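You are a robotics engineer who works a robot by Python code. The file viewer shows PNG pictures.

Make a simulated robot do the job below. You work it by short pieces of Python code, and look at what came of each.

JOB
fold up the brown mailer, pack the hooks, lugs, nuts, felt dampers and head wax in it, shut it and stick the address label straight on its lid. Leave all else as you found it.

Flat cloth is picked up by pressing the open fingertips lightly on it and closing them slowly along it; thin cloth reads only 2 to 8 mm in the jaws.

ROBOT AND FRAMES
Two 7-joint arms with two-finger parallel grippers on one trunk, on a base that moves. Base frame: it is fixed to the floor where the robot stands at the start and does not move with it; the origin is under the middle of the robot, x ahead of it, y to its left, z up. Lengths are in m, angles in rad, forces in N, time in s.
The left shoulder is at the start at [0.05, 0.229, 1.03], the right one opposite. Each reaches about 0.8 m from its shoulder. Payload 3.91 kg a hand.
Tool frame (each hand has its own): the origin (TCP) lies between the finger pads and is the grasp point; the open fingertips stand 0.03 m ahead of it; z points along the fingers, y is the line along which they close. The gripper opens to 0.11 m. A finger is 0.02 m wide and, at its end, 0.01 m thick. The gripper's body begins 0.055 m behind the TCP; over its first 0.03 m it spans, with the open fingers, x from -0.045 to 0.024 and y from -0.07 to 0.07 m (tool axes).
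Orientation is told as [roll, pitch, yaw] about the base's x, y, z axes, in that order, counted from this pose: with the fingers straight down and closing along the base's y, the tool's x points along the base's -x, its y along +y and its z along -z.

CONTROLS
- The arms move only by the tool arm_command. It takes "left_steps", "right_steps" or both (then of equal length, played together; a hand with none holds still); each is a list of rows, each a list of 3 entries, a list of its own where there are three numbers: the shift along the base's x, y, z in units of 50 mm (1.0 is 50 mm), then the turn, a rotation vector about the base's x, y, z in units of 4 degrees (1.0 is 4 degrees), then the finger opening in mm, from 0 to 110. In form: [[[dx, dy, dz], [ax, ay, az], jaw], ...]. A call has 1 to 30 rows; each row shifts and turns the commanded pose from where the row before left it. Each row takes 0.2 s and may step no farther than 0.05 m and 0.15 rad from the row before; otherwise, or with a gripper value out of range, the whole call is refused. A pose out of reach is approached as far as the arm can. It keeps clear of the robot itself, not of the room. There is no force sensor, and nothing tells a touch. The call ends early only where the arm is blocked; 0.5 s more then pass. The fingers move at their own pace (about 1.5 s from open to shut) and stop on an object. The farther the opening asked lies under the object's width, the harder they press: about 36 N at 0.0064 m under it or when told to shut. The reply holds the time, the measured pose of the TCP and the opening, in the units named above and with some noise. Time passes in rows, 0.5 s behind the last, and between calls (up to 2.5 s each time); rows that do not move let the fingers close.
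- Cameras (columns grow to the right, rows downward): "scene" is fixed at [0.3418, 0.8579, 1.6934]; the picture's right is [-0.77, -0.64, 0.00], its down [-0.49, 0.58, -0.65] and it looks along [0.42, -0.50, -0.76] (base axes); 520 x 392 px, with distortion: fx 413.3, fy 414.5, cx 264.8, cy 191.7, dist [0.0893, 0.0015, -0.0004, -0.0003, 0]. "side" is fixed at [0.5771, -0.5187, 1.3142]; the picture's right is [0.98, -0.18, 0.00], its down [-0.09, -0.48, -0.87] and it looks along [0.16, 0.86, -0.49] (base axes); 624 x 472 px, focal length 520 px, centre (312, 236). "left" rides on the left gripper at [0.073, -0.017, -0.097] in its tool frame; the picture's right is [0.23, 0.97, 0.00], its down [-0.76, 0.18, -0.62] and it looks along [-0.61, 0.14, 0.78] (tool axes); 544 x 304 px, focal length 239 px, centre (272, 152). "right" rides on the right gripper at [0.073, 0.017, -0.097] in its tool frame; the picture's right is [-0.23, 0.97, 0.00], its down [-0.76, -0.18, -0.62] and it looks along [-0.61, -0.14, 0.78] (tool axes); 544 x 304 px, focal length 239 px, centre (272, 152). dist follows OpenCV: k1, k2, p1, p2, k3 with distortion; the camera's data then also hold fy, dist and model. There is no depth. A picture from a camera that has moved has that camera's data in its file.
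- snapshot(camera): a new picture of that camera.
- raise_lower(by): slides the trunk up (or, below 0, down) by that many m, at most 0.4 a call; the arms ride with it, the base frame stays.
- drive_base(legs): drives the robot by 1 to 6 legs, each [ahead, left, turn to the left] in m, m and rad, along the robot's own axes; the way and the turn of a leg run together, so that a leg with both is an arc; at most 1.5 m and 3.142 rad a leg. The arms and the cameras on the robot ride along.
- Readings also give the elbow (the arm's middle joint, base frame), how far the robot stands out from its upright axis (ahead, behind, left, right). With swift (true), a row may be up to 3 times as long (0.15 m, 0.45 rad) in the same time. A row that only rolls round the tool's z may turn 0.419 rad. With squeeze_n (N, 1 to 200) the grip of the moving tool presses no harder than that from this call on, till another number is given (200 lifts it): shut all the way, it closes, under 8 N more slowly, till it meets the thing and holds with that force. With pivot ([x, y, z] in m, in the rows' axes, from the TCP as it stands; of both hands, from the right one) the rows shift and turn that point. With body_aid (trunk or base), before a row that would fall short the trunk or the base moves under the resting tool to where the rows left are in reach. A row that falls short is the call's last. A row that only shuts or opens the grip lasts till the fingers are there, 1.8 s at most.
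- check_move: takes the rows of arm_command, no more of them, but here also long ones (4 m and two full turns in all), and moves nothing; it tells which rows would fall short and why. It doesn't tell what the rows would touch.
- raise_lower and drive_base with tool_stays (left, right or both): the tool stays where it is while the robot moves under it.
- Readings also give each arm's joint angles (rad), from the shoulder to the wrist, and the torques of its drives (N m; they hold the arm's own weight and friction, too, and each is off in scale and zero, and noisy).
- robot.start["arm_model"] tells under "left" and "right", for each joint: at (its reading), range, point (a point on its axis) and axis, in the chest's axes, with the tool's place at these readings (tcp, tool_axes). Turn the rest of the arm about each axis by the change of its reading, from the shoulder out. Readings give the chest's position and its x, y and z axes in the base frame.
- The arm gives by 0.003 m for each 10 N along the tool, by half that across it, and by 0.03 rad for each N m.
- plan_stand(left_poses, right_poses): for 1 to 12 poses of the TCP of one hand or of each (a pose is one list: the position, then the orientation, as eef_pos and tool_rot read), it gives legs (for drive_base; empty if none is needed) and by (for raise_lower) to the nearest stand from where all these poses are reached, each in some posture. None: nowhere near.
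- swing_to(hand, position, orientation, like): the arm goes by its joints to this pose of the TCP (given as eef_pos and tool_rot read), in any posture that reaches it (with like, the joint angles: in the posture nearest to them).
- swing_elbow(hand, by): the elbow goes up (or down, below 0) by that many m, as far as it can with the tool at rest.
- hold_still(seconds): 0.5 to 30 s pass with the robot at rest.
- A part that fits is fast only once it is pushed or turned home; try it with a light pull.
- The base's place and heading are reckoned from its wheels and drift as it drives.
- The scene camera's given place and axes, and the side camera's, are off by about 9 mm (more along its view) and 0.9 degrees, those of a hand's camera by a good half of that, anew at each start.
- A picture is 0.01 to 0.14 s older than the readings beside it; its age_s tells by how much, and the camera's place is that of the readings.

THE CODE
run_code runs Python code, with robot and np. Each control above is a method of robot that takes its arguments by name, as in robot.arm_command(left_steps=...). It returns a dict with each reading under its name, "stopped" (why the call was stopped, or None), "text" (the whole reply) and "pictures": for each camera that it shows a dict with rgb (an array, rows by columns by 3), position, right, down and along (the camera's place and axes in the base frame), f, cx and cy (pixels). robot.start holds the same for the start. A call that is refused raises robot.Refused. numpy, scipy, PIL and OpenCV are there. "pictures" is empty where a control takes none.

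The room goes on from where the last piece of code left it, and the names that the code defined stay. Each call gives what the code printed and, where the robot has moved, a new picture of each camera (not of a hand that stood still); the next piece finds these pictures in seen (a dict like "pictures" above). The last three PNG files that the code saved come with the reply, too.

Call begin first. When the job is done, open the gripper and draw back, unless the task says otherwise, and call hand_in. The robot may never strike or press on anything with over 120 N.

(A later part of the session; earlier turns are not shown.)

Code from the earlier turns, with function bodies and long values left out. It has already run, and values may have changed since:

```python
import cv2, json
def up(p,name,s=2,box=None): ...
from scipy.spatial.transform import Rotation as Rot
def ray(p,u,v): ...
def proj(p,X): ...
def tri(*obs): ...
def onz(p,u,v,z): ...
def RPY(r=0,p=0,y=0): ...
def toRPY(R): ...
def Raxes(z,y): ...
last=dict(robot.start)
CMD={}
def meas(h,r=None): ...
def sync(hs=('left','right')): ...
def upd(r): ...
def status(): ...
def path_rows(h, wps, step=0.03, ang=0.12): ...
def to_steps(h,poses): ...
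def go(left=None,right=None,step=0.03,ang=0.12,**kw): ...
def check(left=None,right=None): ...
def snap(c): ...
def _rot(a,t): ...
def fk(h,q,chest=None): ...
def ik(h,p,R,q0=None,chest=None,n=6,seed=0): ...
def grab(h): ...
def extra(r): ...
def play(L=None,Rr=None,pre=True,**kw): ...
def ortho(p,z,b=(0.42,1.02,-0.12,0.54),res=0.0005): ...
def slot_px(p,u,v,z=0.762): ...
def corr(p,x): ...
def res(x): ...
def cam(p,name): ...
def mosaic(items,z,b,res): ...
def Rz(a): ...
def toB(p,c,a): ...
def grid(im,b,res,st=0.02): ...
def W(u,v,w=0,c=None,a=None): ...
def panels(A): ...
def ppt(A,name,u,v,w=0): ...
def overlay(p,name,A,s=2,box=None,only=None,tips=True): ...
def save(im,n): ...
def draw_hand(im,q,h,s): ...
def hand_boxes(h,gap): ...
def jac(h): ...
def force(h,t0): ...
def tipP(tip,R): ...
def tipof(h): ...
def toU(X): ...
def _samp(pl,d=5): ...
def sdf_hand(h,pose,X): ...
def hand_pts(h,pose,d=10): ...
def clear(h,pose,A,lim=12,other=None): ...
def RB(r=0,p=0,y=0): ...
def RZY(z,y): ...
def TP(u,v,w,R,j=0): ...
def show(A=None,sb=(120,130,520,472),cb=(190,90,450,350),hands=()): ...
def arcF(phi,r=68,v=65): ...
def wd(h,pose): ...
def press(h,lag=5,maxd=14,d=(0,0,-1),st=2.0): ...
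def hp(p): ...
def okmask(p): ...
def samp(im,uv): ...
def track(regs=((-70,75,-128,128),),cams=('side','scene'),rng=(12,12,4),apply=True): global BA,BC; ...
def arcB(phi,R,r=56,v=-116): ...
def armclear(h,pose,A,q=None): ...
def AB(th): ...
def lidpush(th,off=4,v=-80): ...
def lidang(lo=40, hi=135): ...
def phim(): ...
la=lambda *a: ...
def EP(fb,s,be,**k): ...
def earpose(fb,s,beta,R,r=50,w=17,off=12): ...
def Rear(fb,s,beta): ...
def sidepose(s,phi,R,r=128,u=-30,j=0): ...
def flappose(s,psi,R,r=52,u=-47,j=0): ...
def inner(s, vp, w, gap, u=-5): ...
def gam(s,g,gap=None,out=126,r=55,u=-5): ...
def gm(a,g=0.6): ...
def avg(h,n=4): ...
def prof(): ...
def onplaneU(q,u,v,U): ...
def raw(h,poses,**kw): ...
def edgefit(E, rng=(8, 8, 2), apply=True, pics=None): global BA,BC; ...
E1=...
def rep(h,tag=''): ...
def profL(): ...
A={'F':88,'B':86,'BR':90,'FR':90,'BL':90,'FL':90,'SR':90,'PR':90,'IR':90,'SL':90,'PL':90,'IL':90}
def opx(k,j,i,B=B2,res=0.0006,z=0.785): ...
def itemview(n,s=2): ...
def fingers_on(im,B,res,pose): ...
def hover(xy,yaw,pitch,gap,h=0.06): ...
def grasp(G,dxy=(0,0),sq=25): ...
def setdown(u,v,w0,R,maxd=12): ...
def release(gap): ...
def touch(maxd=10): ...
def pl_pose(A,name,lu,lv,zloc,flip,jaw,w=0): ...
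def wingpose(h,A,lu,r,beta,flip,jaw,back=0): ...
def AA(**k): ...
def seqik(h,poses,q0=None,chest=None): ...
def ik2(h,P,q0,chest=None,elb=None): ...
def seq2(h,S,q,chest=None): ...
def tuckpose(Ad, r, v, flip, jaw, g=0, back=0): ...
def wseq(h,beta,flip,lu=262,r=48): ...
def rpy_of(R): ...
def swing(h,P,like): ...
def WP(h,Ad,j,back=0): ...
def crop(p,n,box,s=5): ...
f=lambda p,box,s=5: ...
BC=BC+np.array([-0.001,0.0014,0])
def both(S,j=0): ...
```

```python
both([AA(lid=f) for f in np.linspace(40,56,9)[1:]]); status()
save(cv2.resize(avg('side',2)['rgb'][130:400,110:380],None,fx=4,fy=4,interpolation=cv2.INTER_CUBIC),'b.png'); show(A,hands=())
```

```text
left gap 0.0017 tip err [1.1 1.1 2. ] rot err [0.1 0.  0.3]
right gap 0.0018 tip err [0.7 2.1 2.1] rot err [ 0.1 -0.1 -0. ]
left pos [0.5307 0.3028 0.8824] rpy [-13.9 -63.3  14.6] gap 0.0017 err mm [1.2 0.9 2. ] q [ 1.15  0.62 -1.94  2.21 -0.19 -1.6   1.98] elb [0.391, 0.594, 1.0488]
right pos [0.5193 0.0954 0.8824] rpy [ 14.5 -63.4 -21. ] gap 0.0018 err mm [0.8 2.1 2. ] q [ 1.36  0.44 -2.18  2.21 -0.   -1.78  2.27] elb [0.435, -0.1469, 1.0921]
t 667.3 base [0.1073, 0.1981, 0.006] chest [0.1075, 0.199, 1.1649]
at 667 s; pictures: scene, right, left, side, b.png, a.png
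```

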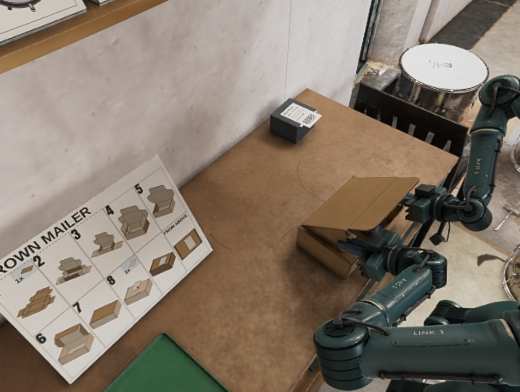

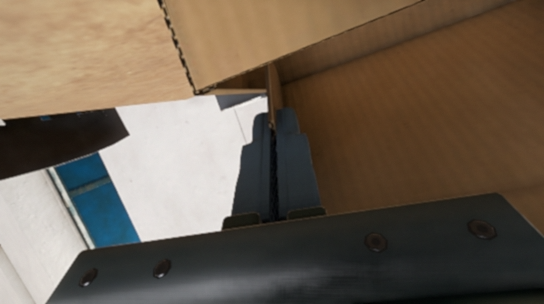

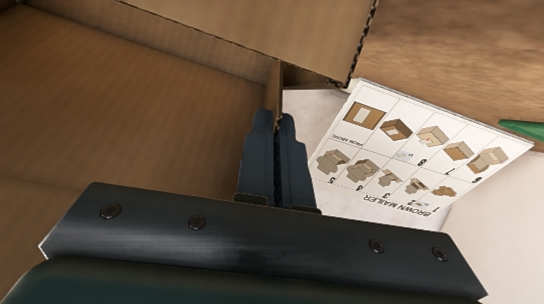

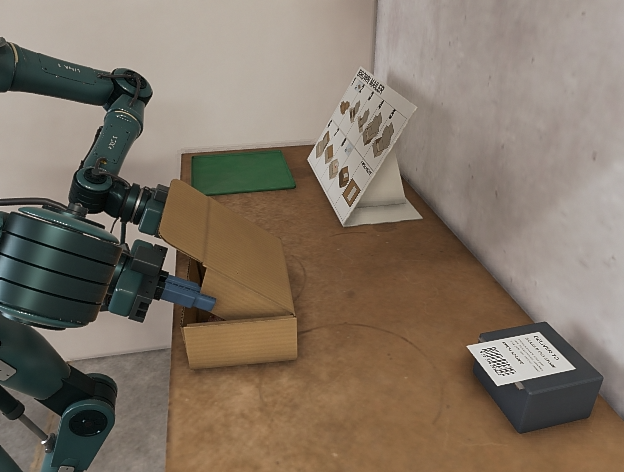

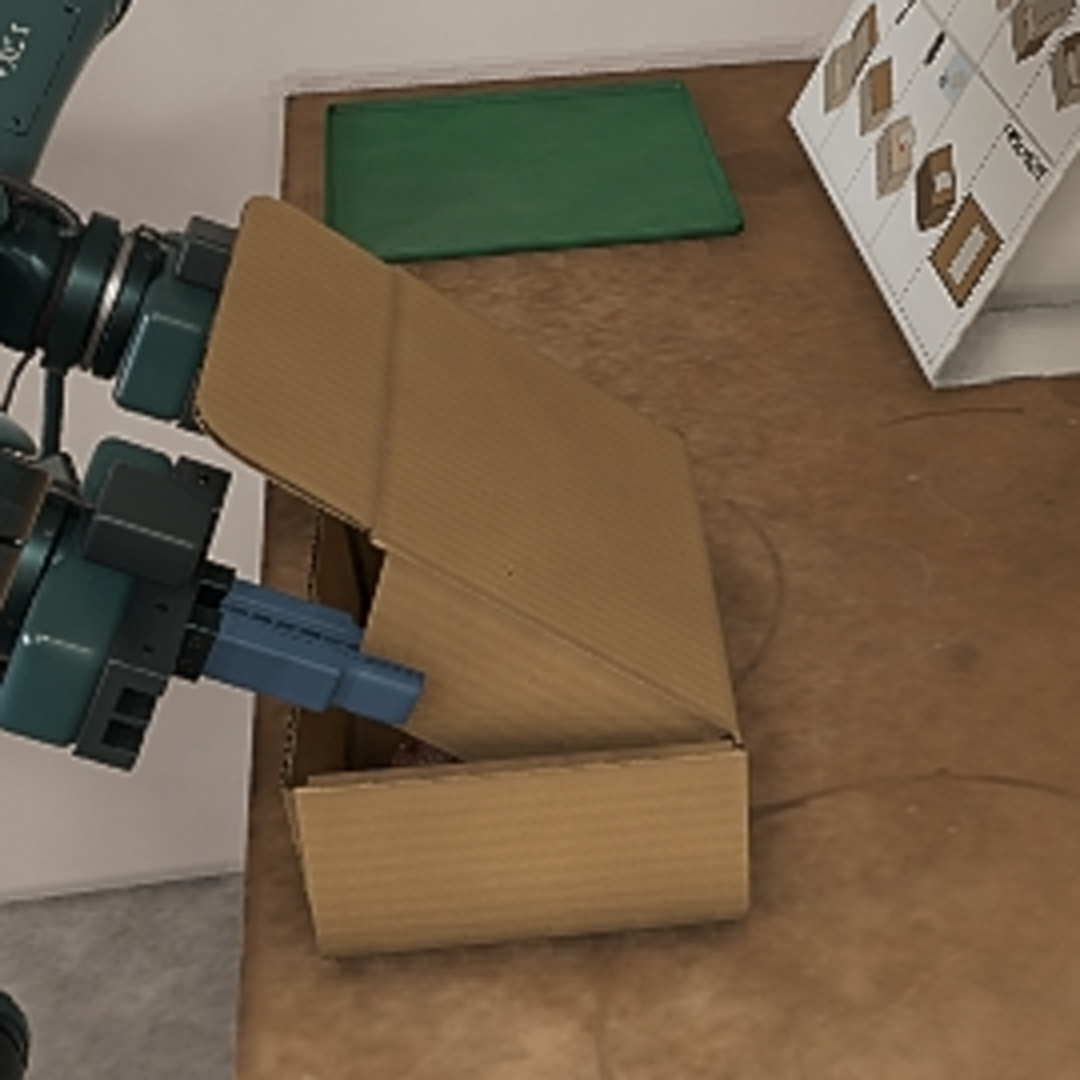

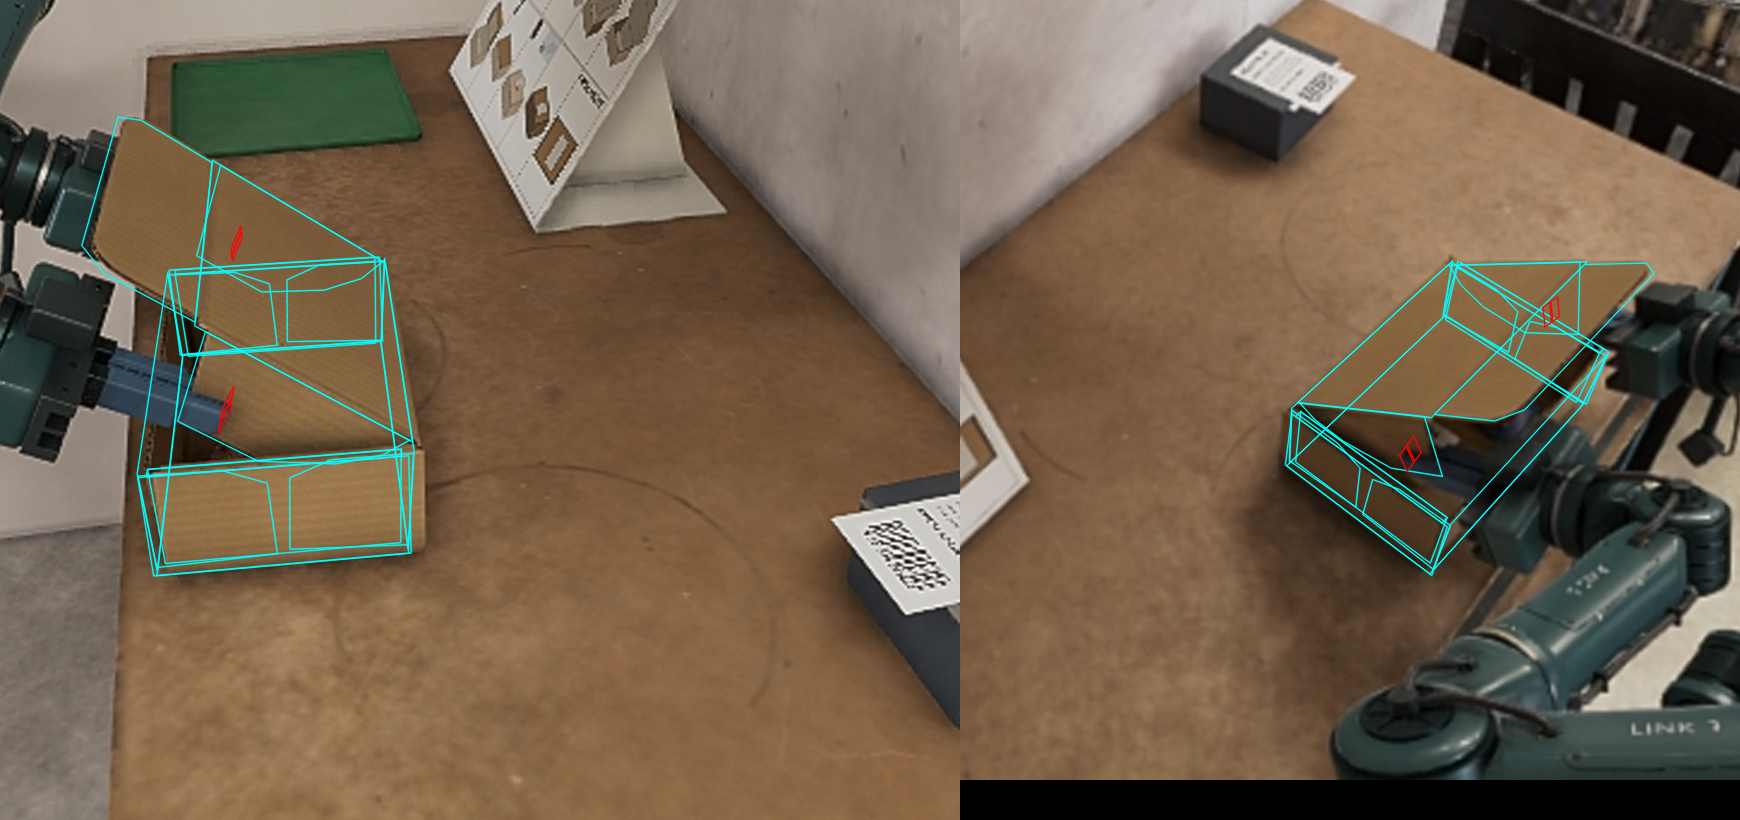

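```python
both([AA(WL=t,WR=t) for t in (96,94,92,91)])
go(left=[(None,None,14)]); go(left=[(None,None,14)])
go(left=[WP('left',A,14,20),WP('left',A,14,42)],step=0.01)
P=CMD['left'][0]; go(left=[(P+[0.0,0.10,0.0],),(P+[0.02,0.20,0.05],)],step=0.025)
status(); edgefit(E1,rng=(12,4,1)); A['B']=90; A['lid']=52; show(A)
```

```text
left gap 0.0017 tip err [0.9 1.5 2.1] rot err [ 0.1 -0.  -0.1]
right gap 0.0018 tip err [-0.   1.2 -0.5] rot err [-0.2 -0.2  0.1]
left pos [0.5145 0.5117 0.9486] rpy [ -1.5 -64.2  -0.9] gap 0.0139 err mm [2.7 1.3 0.4] q [ 1.43  1.57 -2.04  2.44 -0.22 -0.84  1.71] elb [0.1738, 0.7365, 1.1524]
right pos [0.5178 0.088  0.8794] rpy [  1.1 -63.9  -4.4] gap 0.0018 err mm [-0.   1.2 -0.6] q [ 1.39  0.47 -2.22  2.24 -0.02 -1.74  2.17] elb [0.4339, -0.1564, 1.0965]
t 673.5 base [0.1073, 0.1981, 0.006] chest [0.1079, 0.1985, 1.1632]
edgefit shift [7.1  4.1  0.44] score 0.105
BC [0.5862 0.1988 0.7622] BA -2.59
at 674 s; pictures: scene, right, left, side, a.png
```

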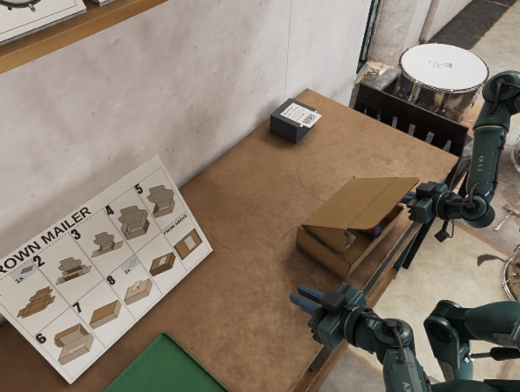

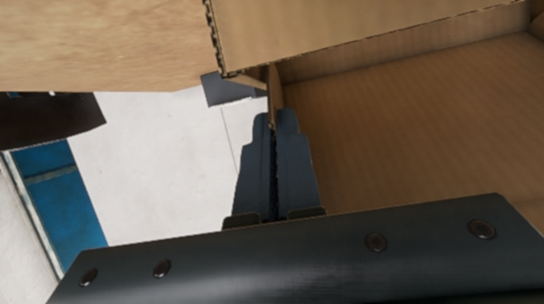

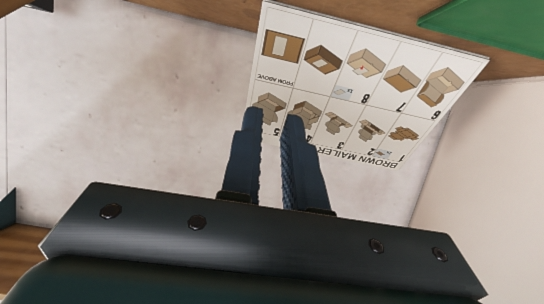

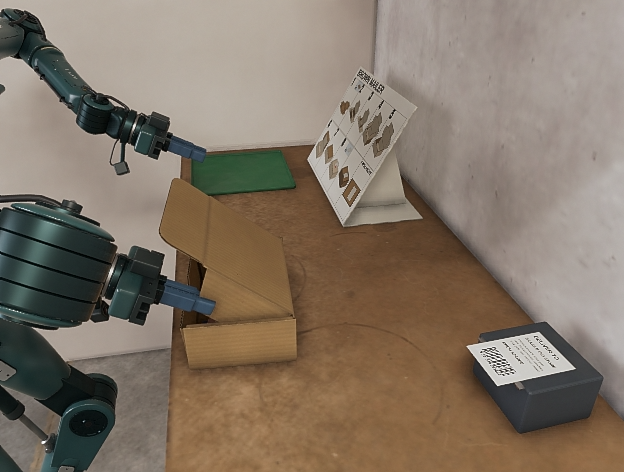

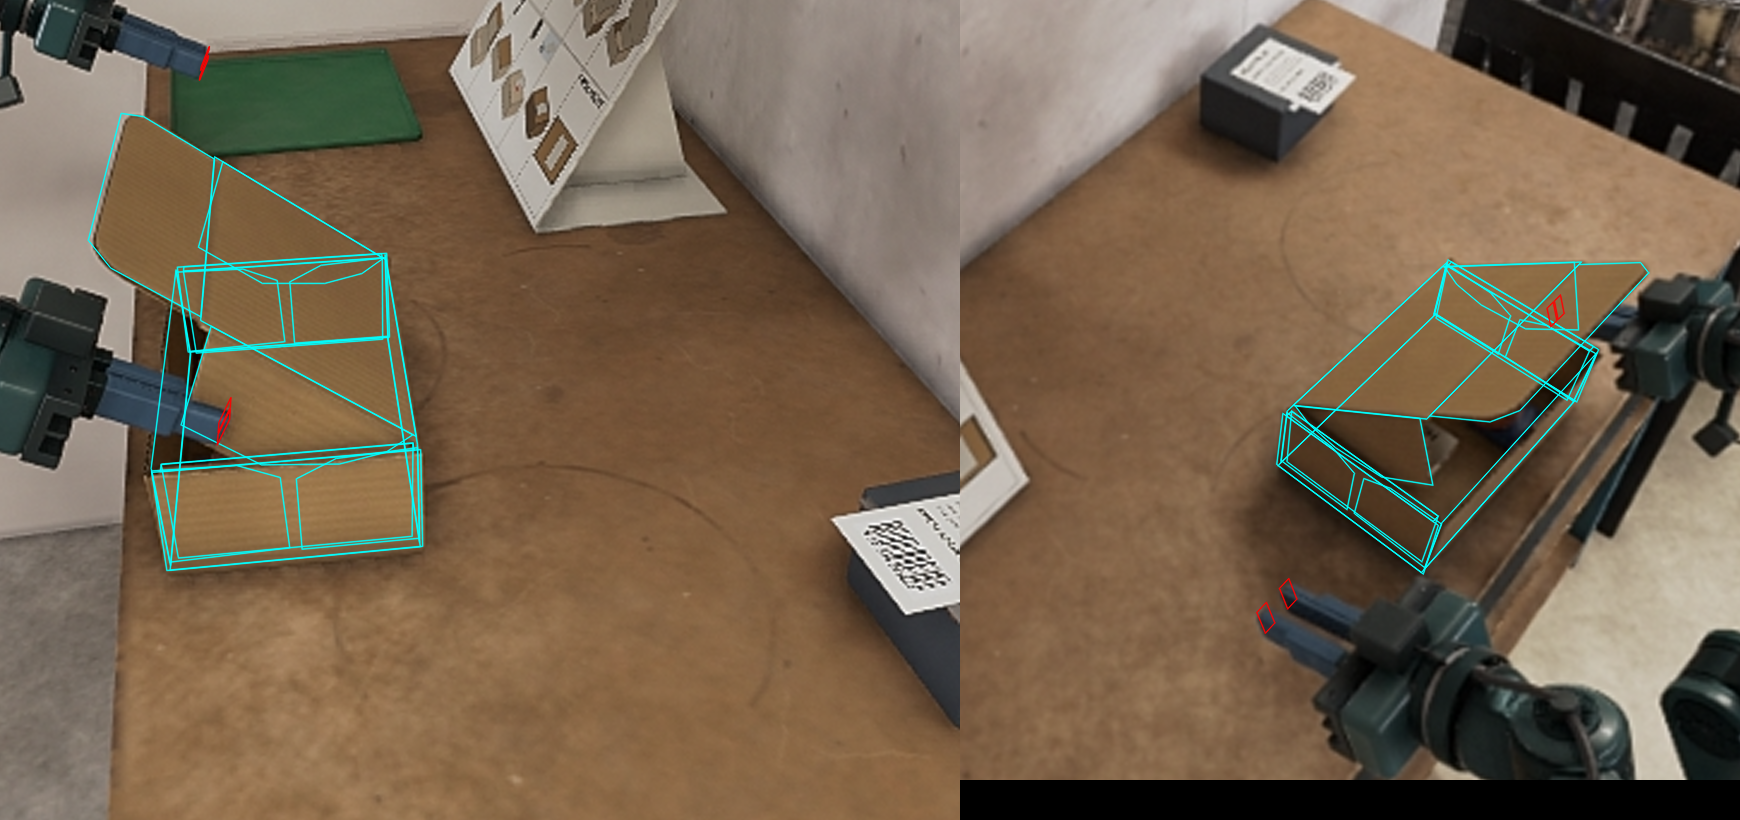

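```python
BC[1]=0.1955; BA=np.radians(-2.8)
def TK(Ad,j,back=0,r=48,flip=None): return pl_pose(Ad,'tuck',312+r,86+back,(0,-1,0),FT if flip is None else flip,j)
for fl in (1,-1):
    S=[TK(AA(tuck=t),0,flip=fl) for t in (0,35,70,100)]+[TK(AA(lid=70,tuck=100),0,flip=fl)]
    print(fl,'cam dir start',S[0][1][:,0].round(2),'end',S[-1][1][:,0].round(2)); seq2('left',S,[0.96,1.1,-1.44,1.86,-.05,.78,0.27])
    print([clear('left',P,a,lim=12) for P,a in zip(S,[AA(tuck=t) for t in (0,35,70,100)]+[AA(lid=70,tuck=100)])])
```

```text
1 cam dir start [-0.79  0.04  0.62] end [-0.17  0.01 -0.98]
   0.0000 [ 1.53  0.96 -2.18  1.76  0.38  0.95  3.  ] elb [0.35 0.67 1.14]
   0.0000 [ 1.    1.03 -1.57  1.73 -0.04  0.91  2.65] elb [0.31 0.68 1.07]
   0.0000 [ 0.9   0.97 -1.49  1.64 -0.09  0.95  2.03] elb [0.31 0.67 1.05]
   0.0000 [ 0.89  0.9  -1.48  1.52 -0.1   1.    1.51] elb [0.32 0.66 1.03]
   0.0000 [ 0.81  0.84 -1.49  1.4  -0.1   1.05  1.1 ] elb [0.32 0.65 1.01]
[['tuck:f- -0'], ['tuck:f+ -0'], ['tuck:f- -0'], ['tuck:f- -0', 'WL:F+ -0'], ['F:F- -4', 'tuck:f- -0', 'FL:F+ -4', 'WL:F+ -0', 'SL:F+ -7', 'PL:F+ -6', 'IL:F+ -6', 'table -8']]
-1 cam dir start [ 0.79 -0.04 -0.62] end [ 0.17 -0.01  0.98]
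   0.0000 [ 1.01  1.04 -1.49  1.76 -0.08  0.9   0.22] elb [0.3  0.69 1.07]
   0.0000 [ 0.94  1.03 -1.48  1.73 -0.09  0.91 -0.45] elb [0.3  0.68 1.06]
   0.0000 [ 0.9   0.97 -1.48  1.64 -0.1   0.95 -1.1 ] elb [0.31 0.67 1.05]
   0.0000 [ 0.89  0.9  -1.48  1.52 -0.1   1.   -1.64] elb [0.32 0.66 1.03]
   0.0000 [ 0.81  0.84 -1.49  1.4  -0.1   1.05 -2.04] elb [0.32 0.65 1.01]
[['tuck:f+ -0'], ['tuck:f- -0'], ['tuck:f+ -0'], ['tuck:f+ -0', 'WL:F- -0'], ['F:F+ -4', 'tuck:f+ -0', 'FL:F- -4', 'WL:F- -0', 'SL:F- -7', 'PL:F- -6', 'IL:F- -6']]
at 674 s; pictures: none, as the robot has not moved
```

```python
FT=-1
Pt=TK(A,14,back=150,r=46); Pt=(Pt[0]+[0.0,0,0.03],Pt[1],14)
e,qt=ik2('left',Pt,np.array([1.0,1.1,-1.49,1.5,-.08,1.2,0.22])); print(e,qt.round(2),Pt[0],wd('left',Pt))
q0=np.array(last['left_joint angles'])
for t in np.linspace(0,1,7):
    p_,R_,J_,_=fk('left',q0+(qt-q0)*t); print(p_.round(3),R_[:,2].round(2),clear('left',(p_,R_,14),A,lim=60,other=tuple(CMD['right'])))
```

```text
2.0734050255636292e-07 [ 1.09  1.26 -1.5   1.53 -0.04  1.34  0.26] [0.5198 0.4651 0.9946] 0.467
[0.514 0.513 0.95 ] [ 0.9  -0.04 -0.43] []
[0.539 0.486 0.934] [ 0.84 -0.29 -0.45] []
[0.553 0.463 0.929] [ 0.73 -0.53 -0.44] []
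[0.556 0.447 0.934] [ 0.57 -0.73 -0.38] []
[0.551 0.441 0.948] [ 0.38 -0.88 -0.28] []
[0.538 0.446 0.97 ] [ 0.17 -0.97 -0.15] []
[0.52  0.465 0.995] [-0.05 -1.    0.  ] []
at 674 s; pictures: none, as the robot has not moved
```

```python
swing('left',Pt,qt)
go(left=[TK(A,20,back=90,r=46),TK(A,20,back=45,r=46)],step=0.025); status()
p=avg('left',3); save(overlay(p,'left',A,3,only=('lid','tuck','WL','SL','PL','F','B'),tips=False),'a.png'); save(cv2.resize(p['rgb'],None,fx=3,fy=3,interpolation=cv2.INTER_CUBIC),'b.png')
```

```text
None []
left pos [0.5168 0.3594 0.9648] rpy [ 90.1 -37.9 177. ] gap 0.0198 err mm [ 2.2 -0.8  0.2] q [ 0.96  1.1  -1.42  1.68 -0.1   1.04  0.24] elb [0.2865, 0.6954, 1.0732]
right pos [0.5178 0.0881 0.8795] rpy [  1.1 -63.9  -4.5] gap 0.0018 err mm [-0.   1.3 -0.5] q [ 1.39  0.47 -2.22  2.23 -0.02 -1.74  2.17] elb [0.4327, -0.1576, 1.0995]
t 678.3 base [0.1073, 0.1981, 0.006] chest [0.1079, 0.1983, 1.1645]
at 678 s; pictures: scene, left, side, a.png, b.png
```

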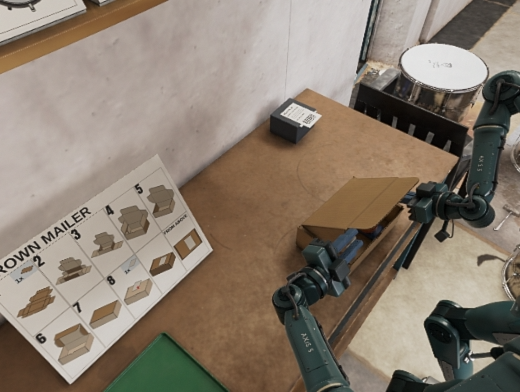

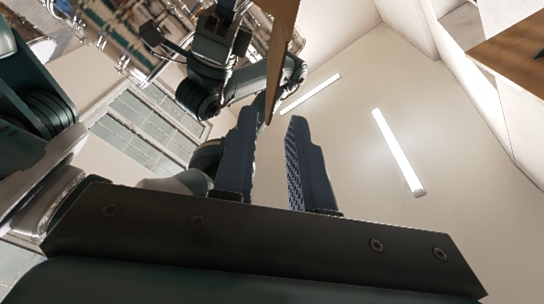

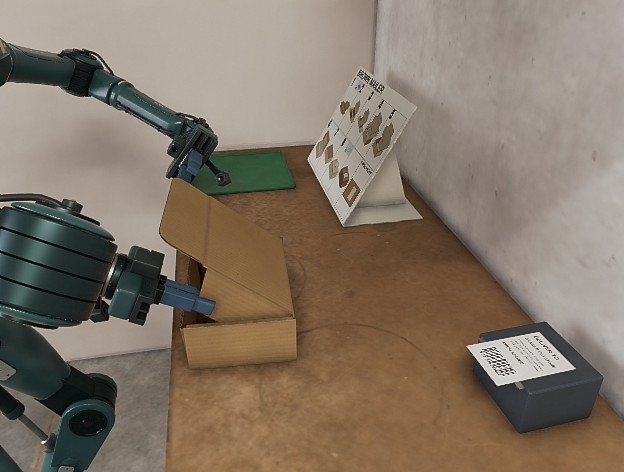

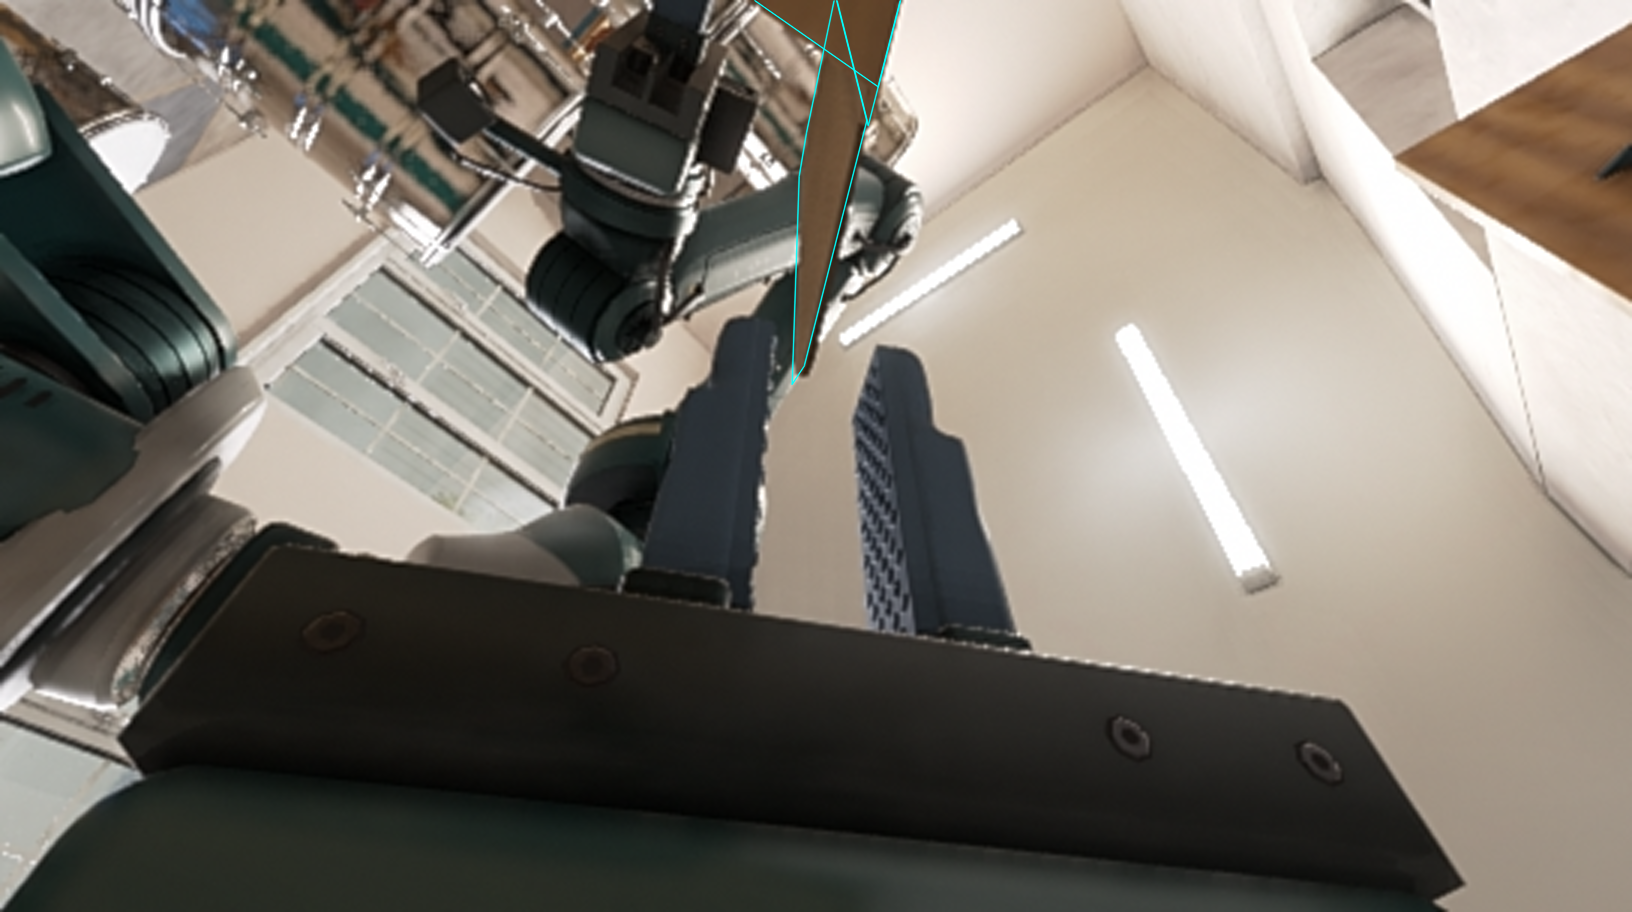

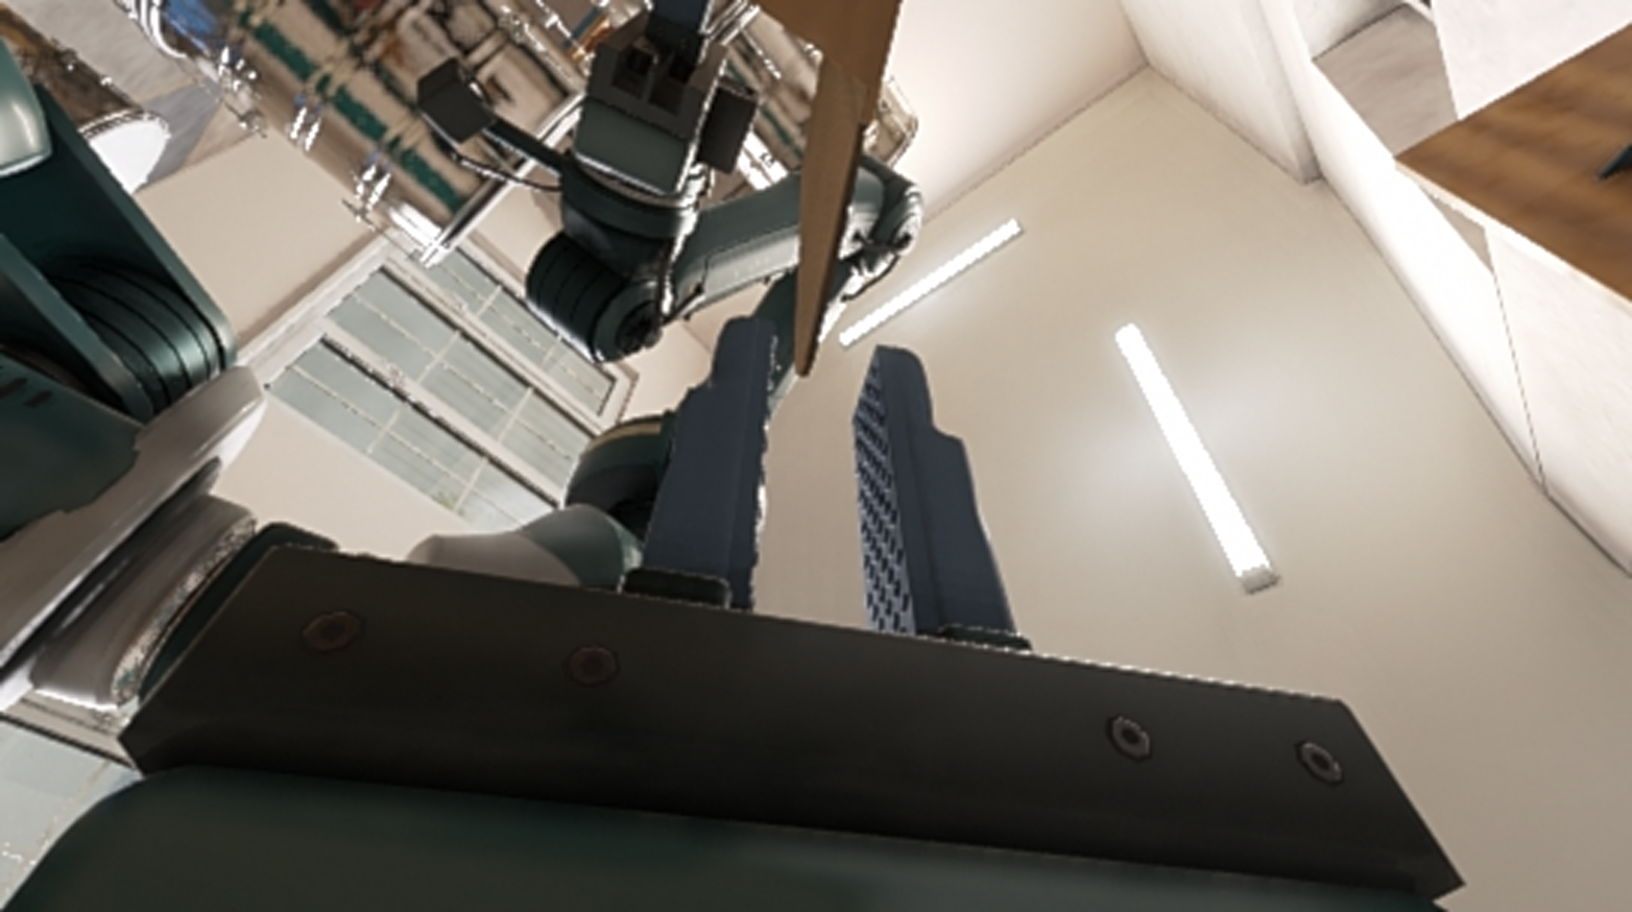

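```python
go(left=[TK(A,16,back=4,r=46)],step=0.01); go(left=[(None,None,8)]); go(left=[(None,None,0)]*3,squeeze_n=200)
print('left gap',last['left_finger_gap'],toU(tipof('left')),ppt(A,'tuck',358,90))
if last['left_finger_gap']>0.001:
    go(right=[(None,None,14)]); go(right=[(None,None,14)])
    P,Rr,_=CMD['right']
    go(right=[(P-Rr[:,2]*0.02,),(P-Rr[:,2]*0.042,)],step=0.01)
    P=CMD['right'][0]; go(right=[(P+[0.0,-0.09,0.0],),(P+[0.02,-0.17,0.06],)],step=0.025)
status(); show(A)
```

```text
left gap 0.0018 [-77.4452  91.1594 201.8048] [-79.4962  90.     202.4401]
Traceback (most recent call last):
  File "code128", line 7, in <module>
    P=CMD['right'][0]; go(right=[(P+[0.0,-0.09,0.0],),(P+[0.02,-0.17,0.06],)],step=0.025)
                       ~~^^^^^^^^^^^^^^^^^^^^^^^^^^^^^^^^^^^^^^^^^^^^^^^^^^^^^^^^^^^^^^^^
  File "code3", line 58, in go
    return play(path_rows('left',f(left),step,ang) if left else None,path_rows('right',f(right),step,ang) if right else None,**kw)
  File "code12", line 15, in play
    raise RuntimeError('PRECHECK: '+t)
RuntimeError: PRECHECK: right hand would fall short: row 7, 8, 9 (row 7: joint 4 at its end (1 is at the shoulder); short by 0.022 m and 0.0 rad; the last pose is in reach with the trunk moved by 0.05 m; with body_aid the robot looks for a place from which the rows are in reach)
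at 684 s; pictures: scene, right, left, side
```

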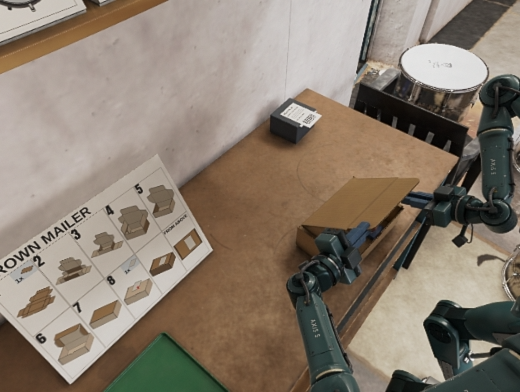

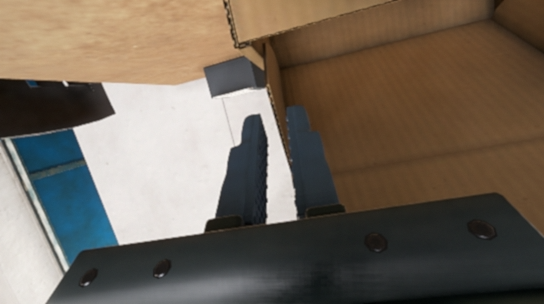

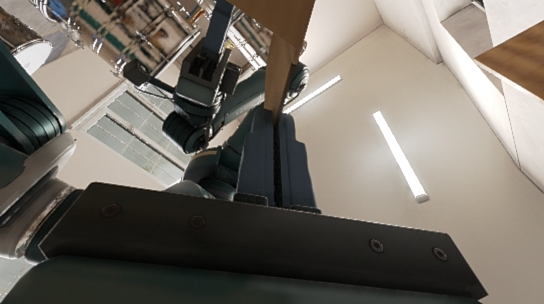

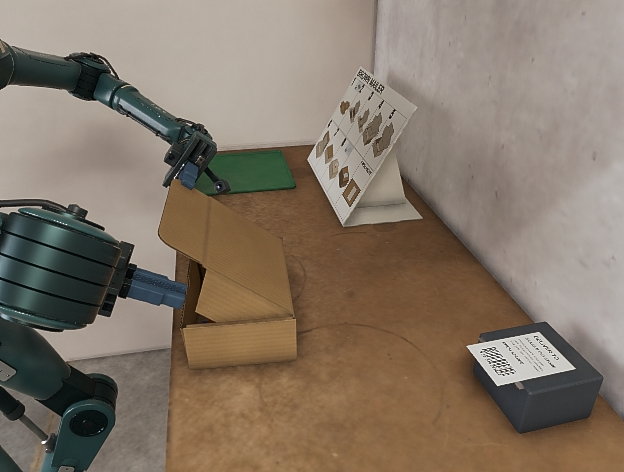

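```python
P=CMD['right'][0]
go(right=[(P+[0.0,-0.10,0.0],),(P+[0.08,-0.14,0.0],),(np.array([0.72,-0.08,0.97]),RPY(0,-30,20),0)],step=0.025)
def TKf(Ad): return TK(Ad,0,back=4,r=46)
def lfold(S):
    play([TKf(a) for a in S]); A.update(S[-1]); p_,R_=meas('left')
    print('gap',last['left_finger_gap'],'tip err',(toU(tipof('left'))-toU(CMD['left'][0]+CMD['left'][1][:,2]*.03)).round(1),'rot err',np.degrees(Rot.from_matrix(R_@CMD['left'][1].T).as_rotvec()).round(1))
lfold([AA(tuck=t) for t in np.linspace(0,50,14)[1:]]); status(); show(A,hands=('left',))
```

```text
gap 0.0018 tip err [ 1.   0.6 -2.1] rot err [0.1 0.5 0. ]
left pos [0.5049 0.3202 0.9247] rpy [ 90.   11.5 177.2] gap 0.0018 err mm [ 1.   0.5 -2.1] q [ 0.78  1.   -1.3   1.69 -0.21  0.95 -0.63] elb [0.2904, 0.6792, 1.0325]
right pos [ 0.7194 -0.0798  0.9686] rpy [  0.1 -30.2  19.9] gap 0.0 err mm [-0.6  0.2 -1.4] q [ 1.84  0.84 -2.07  1.47  1.64 -0.79  0.28] elb [0.373, -0.2486, 1.211]
t 690.3 base [0.1073, 0.1981, 0.006] chest [0.1075, 0.1994, 1.1616]
at 690 s; pictures: scene, right, left, side, a.png, left.png
```

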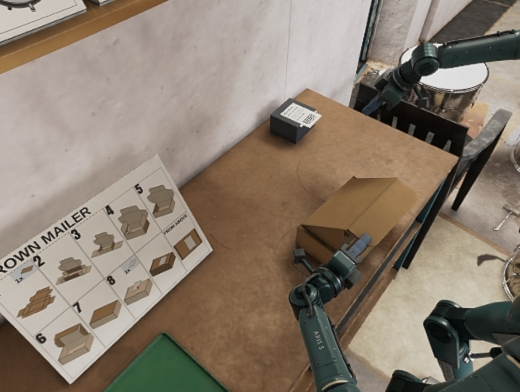

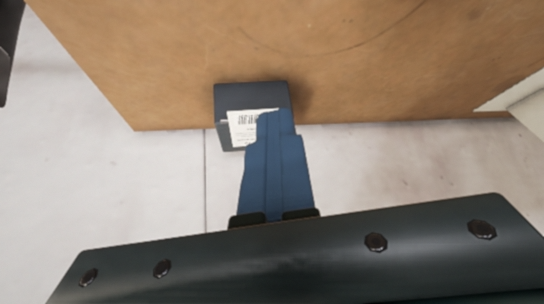

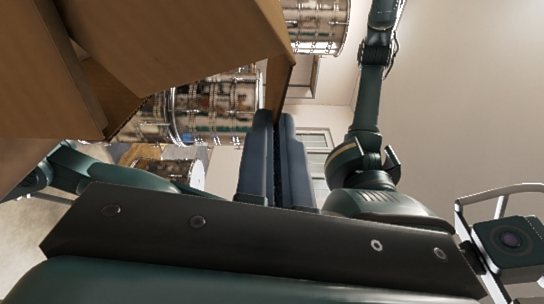

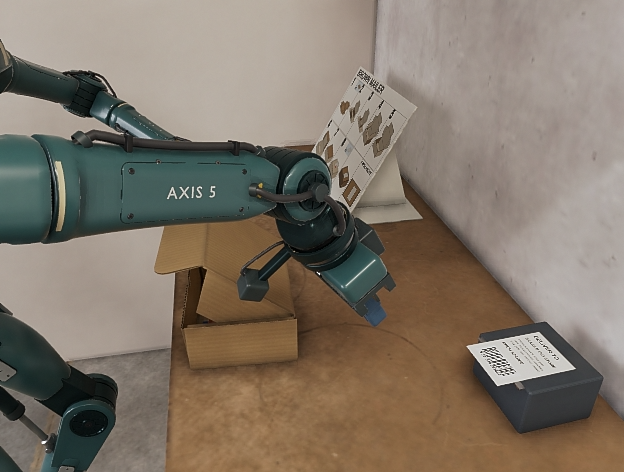

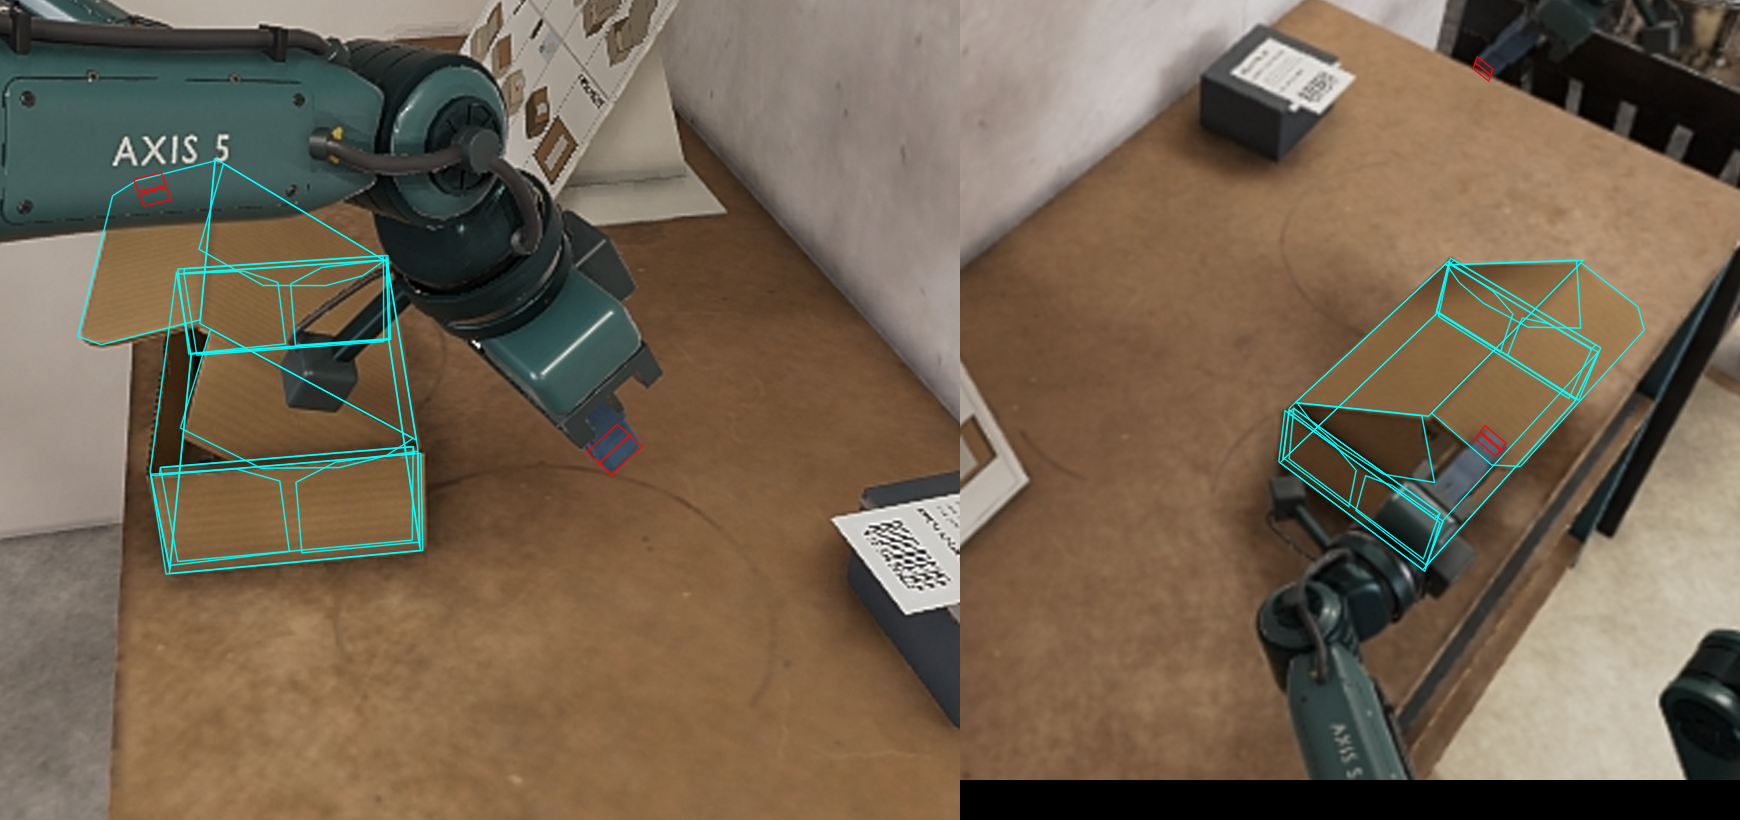

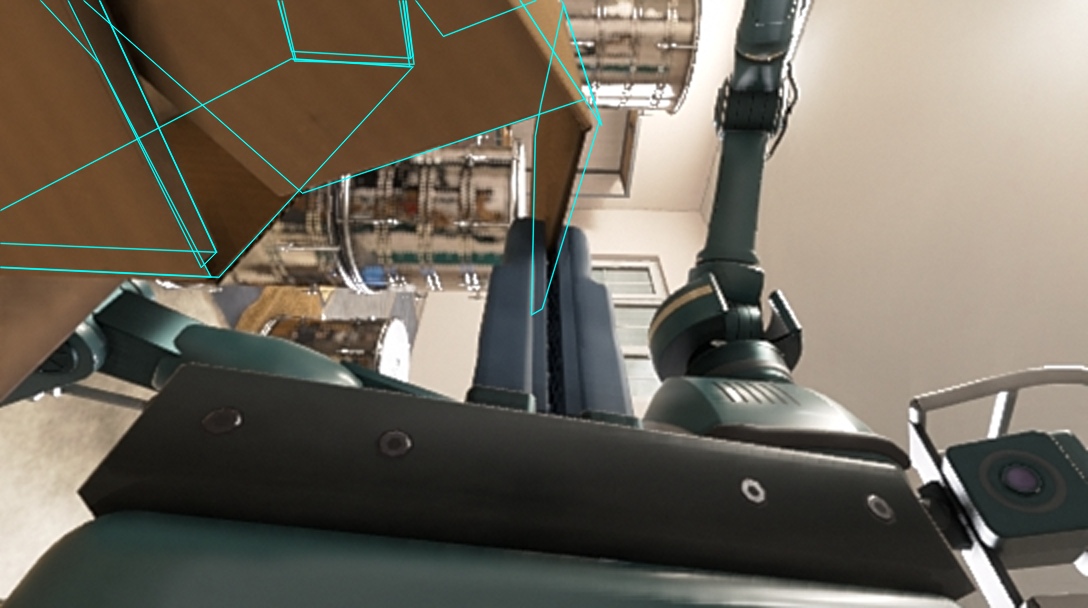

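```python
Rp=RB(0,-5,0)
go(right=[TP(40,-150,230,Rp,0),TP(20,-20,215,Rp,0)],step=0.03)
lfold([AA(tuck=t) for t in np.linspace(50,97,14)[1:]]); status(); show(A,hands=('left',))
save(cv2.resize(avg('side',2)['rgb'][200:390,140:330],None,fx=5,fy=5,interpolation=cv2.INTER_CUBIC),'b.png')
```

```text
gap 0.0018 tip err [-0.8 -0.4 -1.9] rot err [-0.1  0.7  0.5]
left pos [0.5241 0.3183 0.8949] rpy [ 90.2  58.3 177.8] gap 0.0018 err mm [-1.1 -0.3 -2. ] q [ 0.63  0.87 -1.1   1.53 -0.37  1.04 -1.38] elb [0.2912, 0.6552, 0.9972]
right pos [0.6038 0.1744 1.0074] rpy [ 0.  -5.  -2.2] gap 0.0 err mm [ 1.2 -0.3  0.3] q [ 1.94  0.23 -1.97  1.49  1.88 -1.28  1.2 ] elb [0.4468, -0.0822, 1.2655]
t 695.7 base [0.1073, 0.1981, 0.006] chest [0.1082, 0.1998, 1.163]
at 696 s; pictures: scene, right, left, side, a.png, left.png, b.png
```

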